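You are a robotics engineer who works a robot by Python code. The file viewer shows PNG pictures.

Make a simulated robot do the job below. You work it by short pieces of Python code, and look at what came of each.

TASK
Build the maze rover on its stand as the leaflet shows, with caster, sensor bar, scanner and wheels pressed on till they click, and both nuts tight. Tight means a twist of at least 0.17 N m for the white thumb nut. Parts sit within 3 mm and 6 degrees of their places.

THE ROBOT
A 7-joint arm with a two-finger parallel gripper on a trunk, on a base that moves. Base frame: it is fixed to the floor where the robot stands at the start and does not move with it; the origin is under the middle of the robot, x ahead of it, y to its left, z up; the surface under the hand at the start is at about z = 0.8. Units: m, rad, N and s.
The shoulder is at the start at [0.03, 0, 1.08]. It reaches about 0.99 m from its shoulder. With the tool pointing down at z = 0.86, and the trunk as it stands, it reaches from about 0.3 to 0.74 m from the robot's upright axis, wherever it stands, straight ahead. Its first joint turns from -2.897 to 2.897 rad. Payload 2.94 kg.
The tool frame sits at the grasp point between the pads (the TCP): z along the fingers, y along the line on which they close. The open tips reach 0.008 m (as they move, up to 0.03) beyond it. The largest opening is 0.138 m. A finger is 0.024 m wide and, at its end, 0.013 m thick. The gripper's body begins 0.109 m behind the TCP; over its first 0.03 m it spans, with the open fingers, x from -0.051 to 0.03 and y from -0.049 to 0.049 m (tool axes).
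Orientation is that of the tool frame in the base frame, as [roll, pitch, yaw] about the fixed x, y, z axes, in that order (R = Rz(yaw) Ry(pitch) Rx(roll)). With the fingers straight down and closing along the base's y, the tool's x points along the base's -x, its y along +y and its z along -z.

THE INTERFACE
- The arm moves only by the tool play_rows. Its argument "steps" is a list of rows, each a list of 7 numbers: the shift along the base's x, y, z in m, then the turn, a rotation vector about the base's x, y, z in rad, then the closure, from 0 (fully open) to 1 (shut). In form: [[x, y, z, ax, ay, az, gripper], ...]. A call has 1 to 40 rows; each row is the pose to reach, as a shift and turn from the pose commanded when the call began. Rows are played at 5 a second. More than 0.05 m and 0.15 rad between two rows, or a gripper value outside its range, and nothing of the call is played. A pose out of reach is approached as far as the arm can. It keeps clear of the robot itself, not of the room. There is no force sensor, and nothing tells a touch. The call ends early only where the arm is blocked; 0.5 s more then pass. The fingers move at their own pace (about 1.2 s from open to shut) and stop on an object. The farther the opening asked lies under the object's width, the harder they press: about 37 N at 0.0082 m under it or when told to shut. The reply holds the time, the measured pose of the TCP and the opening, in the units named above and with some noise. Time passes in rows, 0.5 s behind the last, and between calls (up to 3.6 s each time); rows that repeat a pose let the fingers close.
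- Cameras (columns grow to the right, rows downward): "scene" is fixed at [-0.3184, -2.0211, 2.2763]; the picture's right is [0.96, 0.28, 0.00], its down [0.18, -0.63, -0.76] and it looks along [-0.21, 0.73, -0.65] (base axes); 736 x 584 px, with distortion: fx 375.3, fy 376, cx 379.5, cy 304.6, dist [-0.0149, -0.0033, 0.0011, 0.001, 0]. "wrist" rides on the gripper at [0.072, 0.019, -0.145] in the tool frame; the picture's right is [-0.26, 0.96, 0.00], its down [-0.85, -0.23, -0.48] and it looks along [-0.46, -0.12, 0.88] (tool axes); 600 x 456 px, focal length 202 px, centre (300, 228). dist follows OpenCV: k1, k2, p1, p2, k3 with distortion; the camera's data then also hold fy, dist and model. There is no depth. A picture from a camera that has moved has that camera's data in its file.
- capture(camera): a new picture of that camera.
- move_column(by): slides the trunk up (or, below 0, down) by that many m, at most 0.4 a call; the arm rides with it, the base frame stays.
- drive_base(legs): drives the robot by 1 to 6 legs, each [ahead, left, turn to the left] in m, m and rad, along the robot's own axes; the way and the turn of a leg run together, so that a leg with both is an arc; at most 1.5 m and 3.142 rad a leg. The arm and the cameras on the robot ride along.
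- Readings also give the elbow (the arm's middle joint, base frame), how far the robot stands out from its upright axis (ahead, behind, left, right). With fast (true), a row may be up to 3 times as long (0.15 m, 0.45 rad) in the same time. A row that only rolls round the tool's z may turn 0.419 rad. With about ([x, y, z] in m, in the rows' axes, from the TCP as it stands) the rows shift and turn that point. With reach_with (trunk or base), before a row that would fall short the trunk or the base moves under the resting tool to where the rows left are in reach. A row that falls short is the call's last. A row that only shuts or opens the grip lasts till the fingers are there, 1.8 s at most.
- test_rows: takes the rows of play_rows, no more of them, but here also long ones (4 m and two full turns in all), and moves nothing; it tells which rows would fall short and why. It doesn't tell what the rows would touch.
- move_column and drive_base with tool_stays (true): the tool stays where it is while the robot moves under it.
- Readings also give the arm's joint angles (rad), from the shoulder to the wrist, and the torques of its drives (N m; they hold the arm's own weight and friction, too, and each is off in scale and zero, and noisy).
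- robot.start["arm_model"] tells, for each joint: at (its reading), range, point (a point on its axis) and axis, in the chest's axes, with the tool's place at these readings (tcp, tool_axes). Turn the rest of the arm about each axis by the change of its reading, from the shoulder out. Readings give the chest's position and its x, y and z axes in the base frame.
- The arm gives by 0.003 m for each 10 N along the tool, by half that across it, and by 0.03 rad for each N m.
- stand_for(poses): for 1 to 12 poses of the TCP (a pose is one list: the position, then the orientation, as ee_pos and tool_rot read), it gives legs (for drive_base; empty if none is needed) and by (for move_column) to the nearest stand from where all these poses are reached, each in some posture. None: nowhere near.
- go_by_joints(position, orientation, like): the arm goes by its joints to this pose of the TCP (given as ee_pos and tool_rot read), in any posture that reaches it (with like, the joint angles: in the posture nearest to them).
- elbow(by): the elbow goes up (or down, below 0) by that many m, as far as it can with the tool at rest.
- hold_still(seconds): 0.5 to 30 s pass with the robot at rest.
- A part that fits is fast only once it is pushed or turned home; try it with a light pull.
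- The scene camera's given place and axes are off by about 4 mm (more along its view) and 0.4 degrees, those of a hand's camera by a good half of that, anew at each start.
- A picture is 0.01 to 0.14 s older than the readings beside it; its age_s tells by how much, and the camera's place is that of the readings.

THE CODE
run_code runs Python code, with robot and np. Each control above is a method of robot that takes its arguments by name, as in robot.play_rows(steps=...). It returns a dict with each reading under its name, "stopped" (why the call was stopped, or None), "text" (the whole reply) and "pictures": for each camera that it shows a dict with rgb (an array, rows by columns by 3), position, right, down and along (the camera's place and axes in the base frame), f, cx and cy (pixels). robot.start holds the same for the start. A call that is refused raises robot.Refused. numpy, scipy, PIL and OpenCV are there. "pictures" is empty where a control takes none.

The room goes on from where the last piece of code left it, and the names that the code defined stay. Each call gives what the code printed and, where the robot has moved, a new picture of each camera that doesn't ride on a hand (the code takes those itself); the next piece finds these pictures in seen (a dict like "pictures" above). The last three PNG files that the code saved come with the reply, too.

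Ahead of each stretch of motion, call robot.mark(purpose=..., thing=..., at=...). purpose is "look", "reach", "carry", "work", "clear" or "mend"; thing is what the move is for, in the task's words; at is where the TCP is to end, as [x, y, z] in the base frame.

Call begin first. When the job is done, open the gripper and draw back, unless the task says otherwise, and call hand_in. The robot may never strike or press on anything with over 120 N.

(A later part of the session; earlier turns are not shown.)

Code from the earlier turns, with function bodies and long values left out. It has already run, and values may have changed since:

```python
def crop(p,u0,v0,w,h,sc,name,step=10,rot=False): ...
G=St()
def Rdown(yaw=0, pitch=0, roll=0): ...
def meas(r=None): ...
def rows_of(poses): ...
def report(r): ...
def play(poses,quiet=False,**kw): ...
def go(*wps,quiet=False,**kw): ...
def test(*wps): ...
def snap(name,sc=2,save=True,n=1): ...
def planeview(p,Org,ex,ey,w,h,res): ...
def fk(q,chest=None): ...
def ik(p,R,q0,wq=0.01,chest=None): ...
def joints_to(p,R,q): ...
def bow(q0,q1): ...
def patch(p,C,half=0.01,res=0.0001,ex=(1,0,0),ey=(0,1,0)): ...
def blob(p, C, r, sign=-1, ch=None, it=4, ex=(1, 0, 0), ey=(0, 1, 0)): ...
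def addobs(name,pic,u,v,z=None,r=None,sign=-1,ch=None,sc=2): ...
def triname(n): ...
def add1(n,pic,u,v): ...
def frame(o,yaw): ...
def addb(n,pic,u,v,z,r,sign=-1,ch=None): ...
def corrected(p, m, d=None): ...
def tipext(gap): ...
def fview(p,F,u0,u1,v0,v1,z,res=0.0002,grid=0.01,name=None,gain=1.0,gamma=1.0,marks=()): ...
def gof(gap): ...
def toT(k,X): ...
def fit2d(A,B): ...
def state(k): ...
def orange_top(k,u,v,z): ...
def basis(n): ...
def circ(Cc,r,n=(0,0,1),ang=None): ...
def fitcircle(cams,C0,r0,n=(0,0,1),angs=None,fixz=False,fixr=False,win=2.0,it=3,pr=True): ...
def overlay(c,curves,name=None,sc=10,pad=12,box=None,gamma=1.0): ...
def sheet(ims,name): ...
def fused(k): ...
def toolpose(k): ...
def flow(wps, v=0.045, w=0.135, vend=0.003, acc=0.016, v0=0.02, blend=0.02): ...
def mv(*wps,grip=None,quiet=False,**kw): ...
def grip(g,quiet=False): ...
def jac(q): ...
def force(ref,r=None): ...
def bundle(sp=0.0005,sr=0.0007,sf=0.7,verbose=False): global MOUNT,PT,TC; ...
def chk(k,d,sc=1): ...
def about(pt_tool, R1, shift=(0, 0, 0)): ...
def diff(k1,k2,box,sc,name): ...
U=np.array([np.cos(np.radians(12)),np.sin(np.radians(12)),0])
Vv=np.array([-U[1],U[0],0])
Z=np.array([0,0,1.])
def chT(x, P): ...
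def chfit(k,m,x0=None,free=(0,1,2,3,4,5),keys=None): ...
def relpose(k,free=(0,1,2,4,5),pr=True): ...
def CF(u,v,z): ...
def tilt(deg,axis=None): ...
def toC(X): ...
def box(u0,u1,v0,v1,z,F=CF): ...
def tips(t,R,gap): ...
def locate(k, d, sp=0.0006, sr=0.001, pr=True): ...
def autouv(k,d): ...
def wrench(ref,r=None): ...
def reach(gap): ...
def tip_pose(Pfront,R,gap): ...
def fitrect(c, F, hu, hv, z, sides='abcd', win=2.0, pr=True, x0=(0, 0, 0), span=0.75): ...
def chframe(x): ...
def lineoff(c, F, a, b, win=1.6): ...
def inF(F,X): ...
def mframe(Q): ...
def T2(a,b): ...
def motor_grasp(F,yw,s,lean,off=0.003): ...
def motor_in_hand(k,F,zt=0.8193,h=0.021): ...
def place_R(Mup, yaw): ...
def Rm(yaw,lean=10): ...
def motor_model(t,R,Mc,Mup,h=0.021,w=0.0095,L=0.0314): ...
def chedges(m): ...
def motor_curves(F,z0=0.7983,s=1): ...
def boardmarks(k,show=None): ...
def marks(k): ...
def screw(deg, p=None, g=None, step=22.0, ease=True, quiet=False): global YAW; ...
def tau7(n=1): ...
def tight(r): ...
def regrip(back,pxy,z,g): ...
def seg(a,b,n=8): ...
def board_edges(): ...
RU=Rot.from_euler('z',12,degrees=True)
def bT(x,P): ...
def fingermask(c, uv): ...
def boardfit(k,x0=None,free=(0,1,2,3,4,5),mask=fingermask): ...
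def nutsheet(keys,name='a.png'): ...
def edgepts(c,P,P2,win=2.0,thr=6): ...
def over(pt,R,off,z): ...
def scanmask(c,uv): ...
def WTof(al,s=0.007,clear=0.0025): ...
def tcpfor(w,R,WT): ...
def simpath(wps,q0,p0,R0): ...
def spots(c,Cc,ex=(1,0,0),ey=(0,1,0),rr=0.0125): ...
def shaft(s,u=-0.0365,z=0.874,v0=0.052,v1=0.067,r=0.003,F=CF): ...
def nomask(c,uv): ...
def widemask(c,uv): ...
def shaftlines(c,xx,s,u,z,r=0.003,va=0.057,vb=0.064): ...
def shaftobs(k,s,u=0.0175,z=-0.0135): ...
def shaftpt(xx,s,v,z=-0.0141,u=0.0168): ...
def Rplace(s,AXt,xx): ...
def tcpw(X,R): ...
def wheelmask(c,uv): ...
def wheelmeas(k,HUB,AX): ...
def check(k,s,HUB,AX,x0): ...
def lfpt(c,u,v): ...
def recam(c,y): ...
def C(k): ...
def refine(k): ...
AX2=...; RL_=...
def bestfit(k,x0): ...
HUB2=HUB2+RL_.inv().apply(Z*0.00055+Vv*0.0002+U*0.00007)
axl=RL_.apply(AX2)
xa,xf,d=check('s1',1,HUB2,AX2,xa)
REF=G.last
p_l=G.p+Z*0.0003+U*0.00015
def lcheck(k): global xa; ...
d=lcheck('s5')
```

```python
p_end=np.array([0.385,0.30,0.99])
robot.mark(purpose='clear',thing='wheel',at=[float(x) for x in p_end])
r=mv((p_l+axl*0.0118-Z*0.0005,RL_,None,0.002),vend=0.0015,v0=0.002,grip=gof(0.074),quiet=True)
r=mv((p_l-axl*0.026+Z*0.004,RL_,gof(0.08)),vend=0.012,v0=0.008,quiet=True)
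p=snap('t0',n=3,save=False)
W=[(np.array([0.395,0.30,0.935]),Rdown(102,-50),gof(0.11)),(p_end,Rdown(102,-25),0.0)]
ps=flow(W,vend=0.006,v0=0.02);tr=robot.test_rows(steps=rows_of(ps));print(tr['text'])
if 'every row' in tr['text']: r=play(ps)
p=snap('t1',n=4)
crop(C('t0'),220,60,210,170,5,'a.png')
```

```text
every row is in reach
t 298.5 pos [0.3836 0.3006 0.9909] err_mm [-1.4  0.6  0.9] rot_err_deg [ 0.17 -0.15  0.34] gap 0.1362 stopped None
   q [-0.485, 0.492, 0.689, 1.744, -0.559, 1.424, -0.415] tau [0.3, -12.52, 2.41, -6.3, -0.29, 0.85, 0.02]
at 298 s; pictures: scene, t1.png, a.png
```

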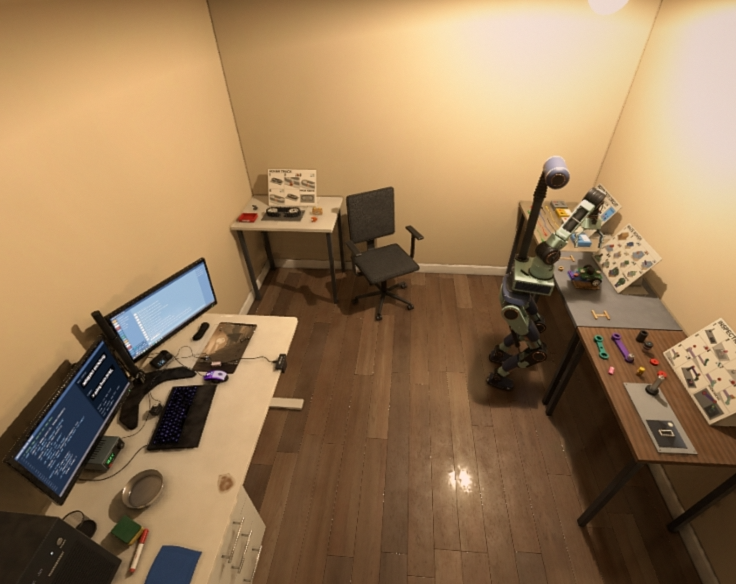

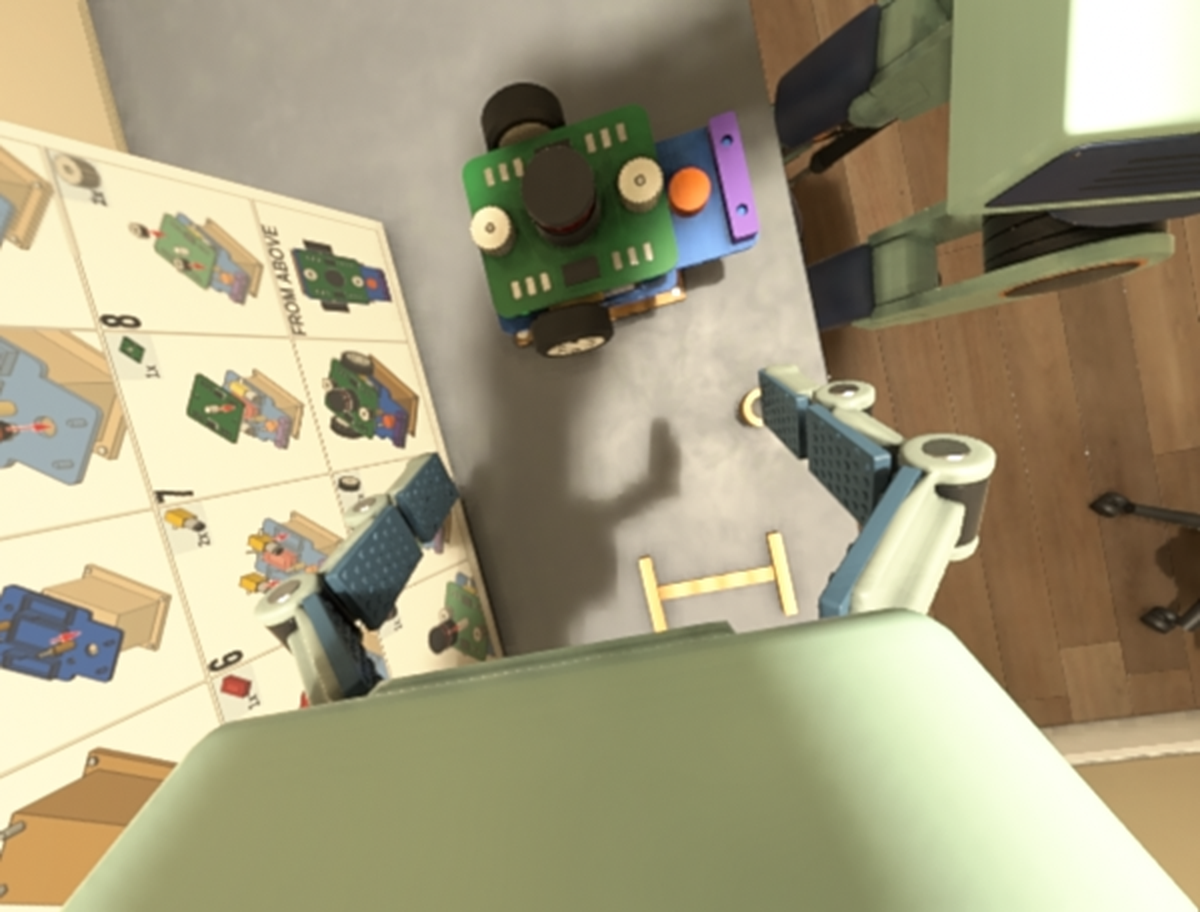

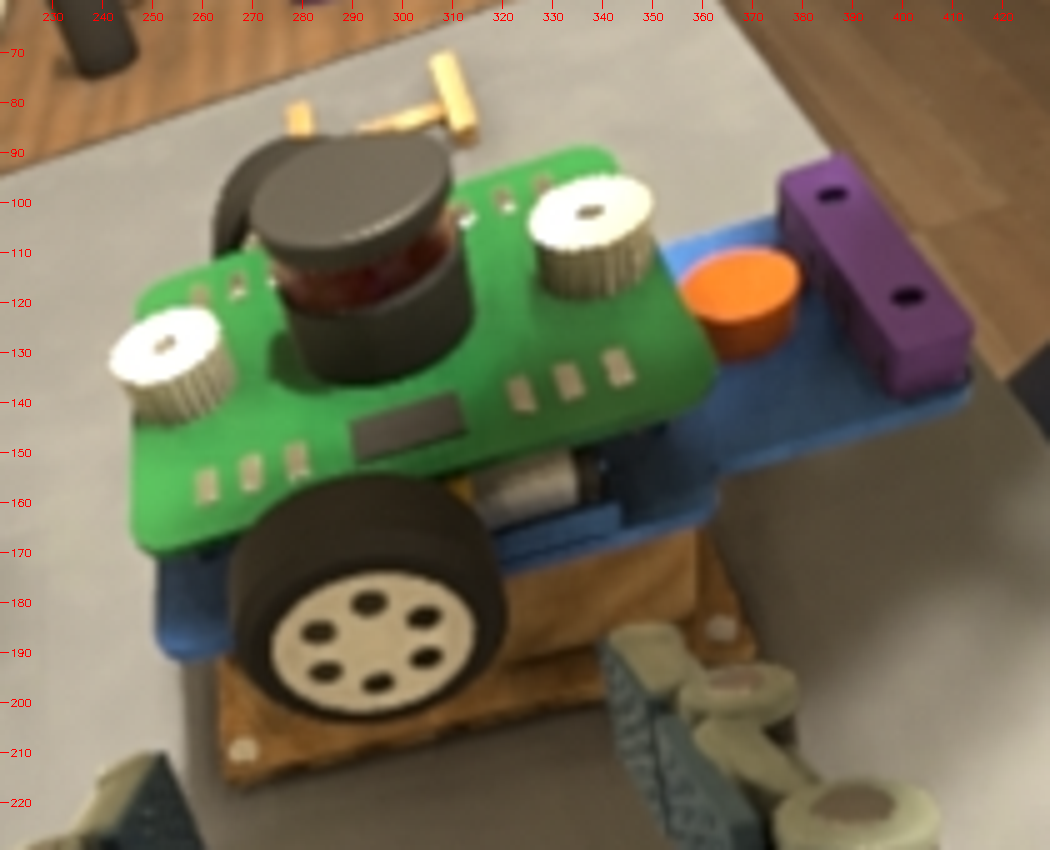

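```python
x1=np.array([-0.0005,-0.001,-0.0003,0,0,-0.004])
best=None
for dv in(-0.003,-0.0015,0,0.0015):
    xx,e,n=boardfit('t1',x0=x1+[0,dv,0,0,0,0],mask=nomask)
    if best is None or n>best[2]: best=(xx,e,n)
xx=best[0];print('board mm',np.round(xx[:3]*1000,2),'deg',np.round(np.degrees(xx[3:]),2),best[1:])
c=C('t1');cv=[]
for s in(-1,1):
    for v_,r_ in((0.0785,0.02),(0.076,0.028),(0.0605,0.028)): cv.append(circ(shaftpt(xx,s,v_),r_,Vv))
cv+=[circ(bT(xx,[0.048,0,0.012]),0.0123),circ(bT(xx,[-0.048,0,0.012]),0.0123),circ(bT(xx,[0,0,0.032]),0.0203)]
overlay(c,cv,'a.png',sc=7,box=(220,30,390,190),gamma=0.7)
for k,s,x0 in(('r0',-1,np.array([-0.0005,0.001,0,0,0,-0.003])),('t0',1,np.array([-0.0003,-0.003,0,0,0,-0.004]))):
    xk=bestfit(k,x0);cc=C(k)
    h0=shaftpt(xk,s,0.079);Ch,rh=fitcircle([cc],h0,0.02,n=Vv,fixz=True,win=3,pr=False)
    m_,r_,ph,res,ell,_=spots(cc,Ch,U,Z)
    print(k,'hub off nominal (u,v,z) mm',np.round(RU.inv().apply(Ch-h0)*1000,2),'dia',round(rh*2000,1),'ellipticity deg ~',round(np.degrees(2*ell/r_/1.2),1))
crop(seen['scene'],540,200,160,140,6,'b.png',step=0);crop(robot.start['pictures']['scene'],540,200,160,140,6,'c.png',step=0)
```

```text
board mm [-0.05 -1.41 -1.58] deg [ 0.59 -0.03 -0.06] (np.float64(0.13868081255479947), 282)
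[(240, np.float64(0.27), [-0.3, 1.8, 0.2]), (240, np.float64(0.27), [-0.3, 1.8, 0.2]), (240, np.float64(0.25), [-0.3, 1.8, 0.2]), (238, np.float64(0.25), [-0.3, 1.8, 0.2]), (154, np.float64(0.29), [-0.1, -1.6, 0.8])]
r0 hub off nominal (u,v,z) mm [-0.19  0.   -1.84] dia 39.8 ellipticity deg ~ 2.1
[(257, np.float64(0.29), [-0.3, -2.3, 0.4]), (257, np.float64(0.3), [-0.3, -2.3, 0.4]), (257, np.float64(0.29), [-0.3, -2.2, 0.5]), (257, np.float64(0.29), [-0.3, -2.2, 0.4]), (251, np.float64(0.3), [-0.3, -2.0, 0.4])]
t0 hub off nominal (u,v,z) mm [-0.61 -0.   -2.31] dia 39.9 ellipticity deg ~ 2.4
at 298 s; pictures: a.png, b.png, c.png
```

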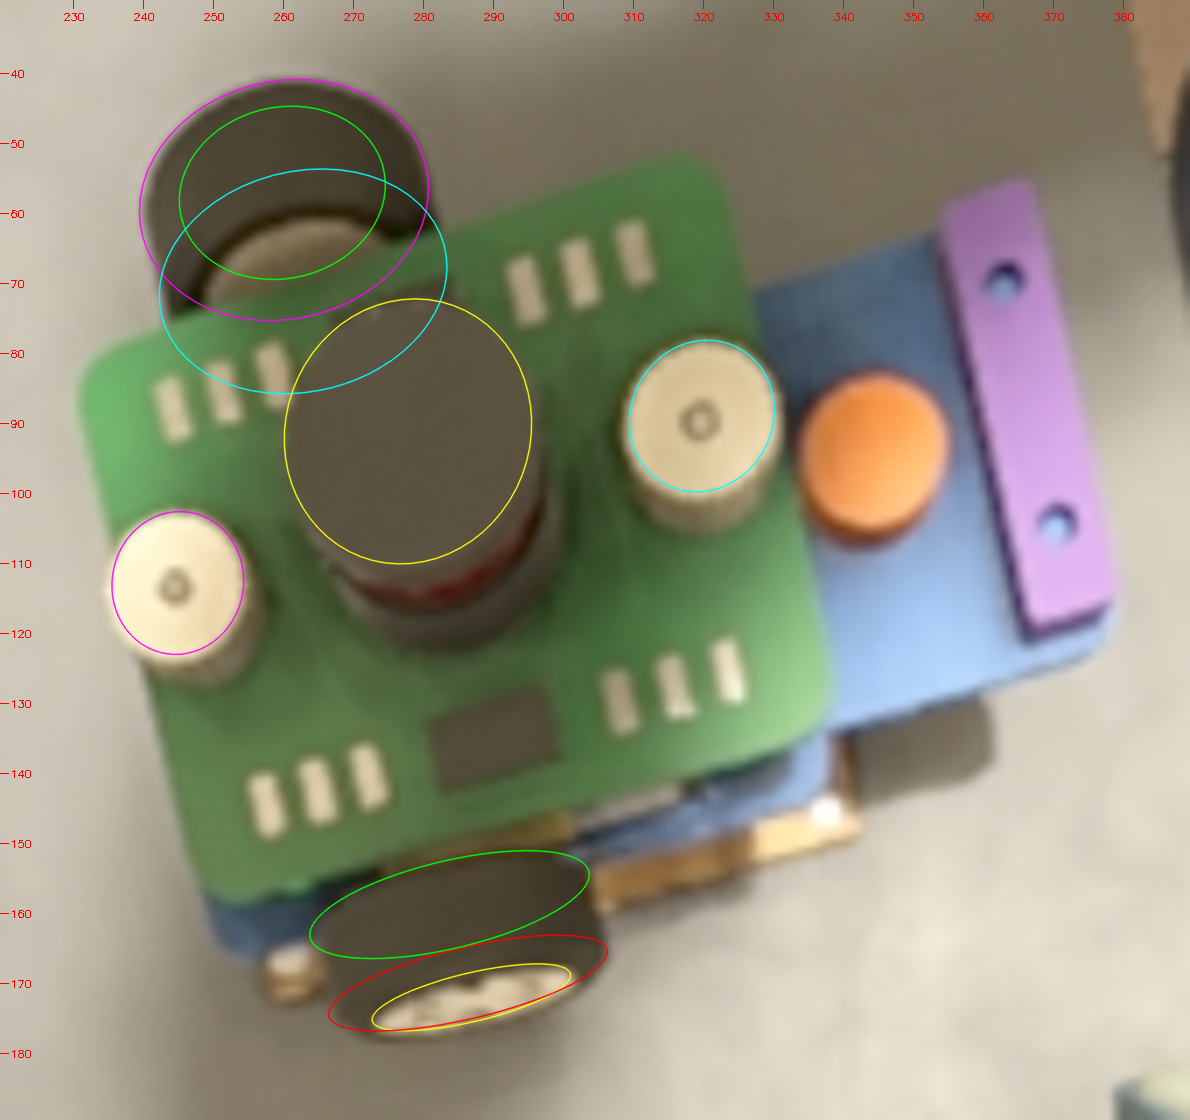

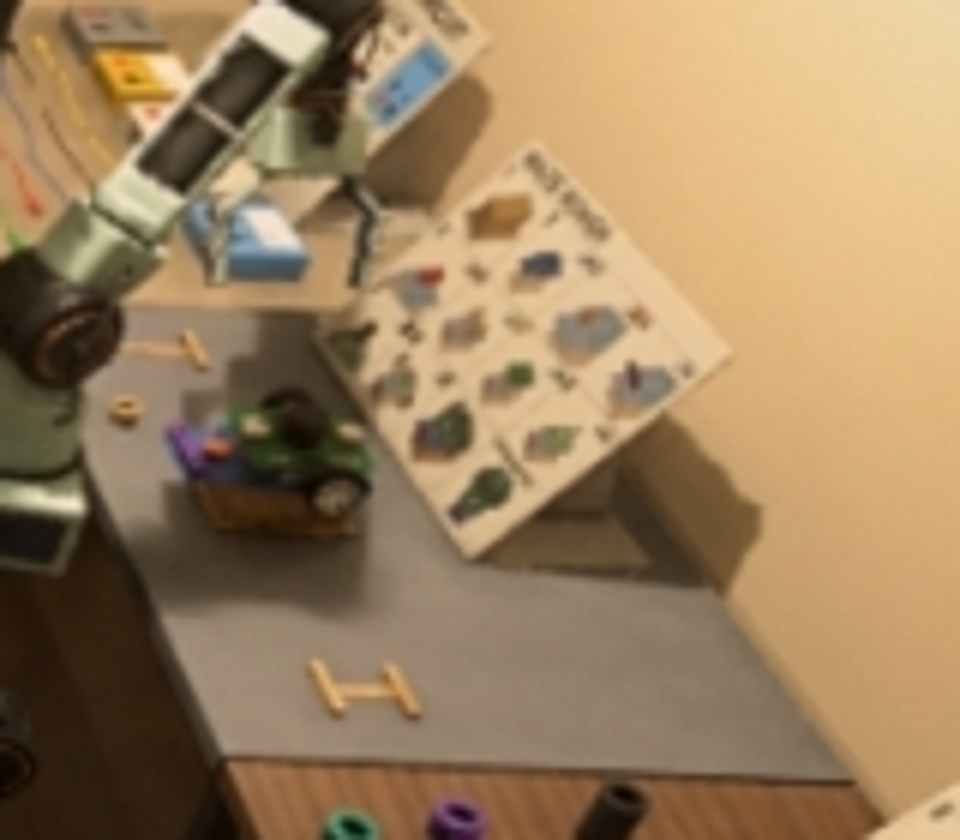

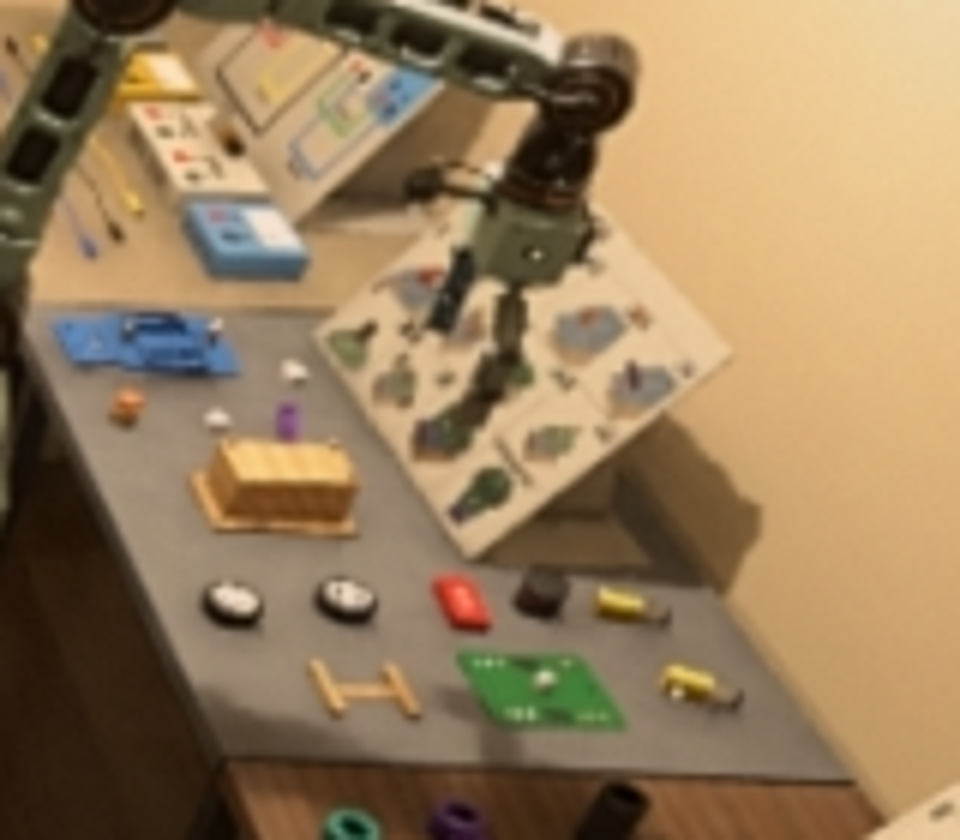

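Request:
hand_in()

```text
Handed in.
```

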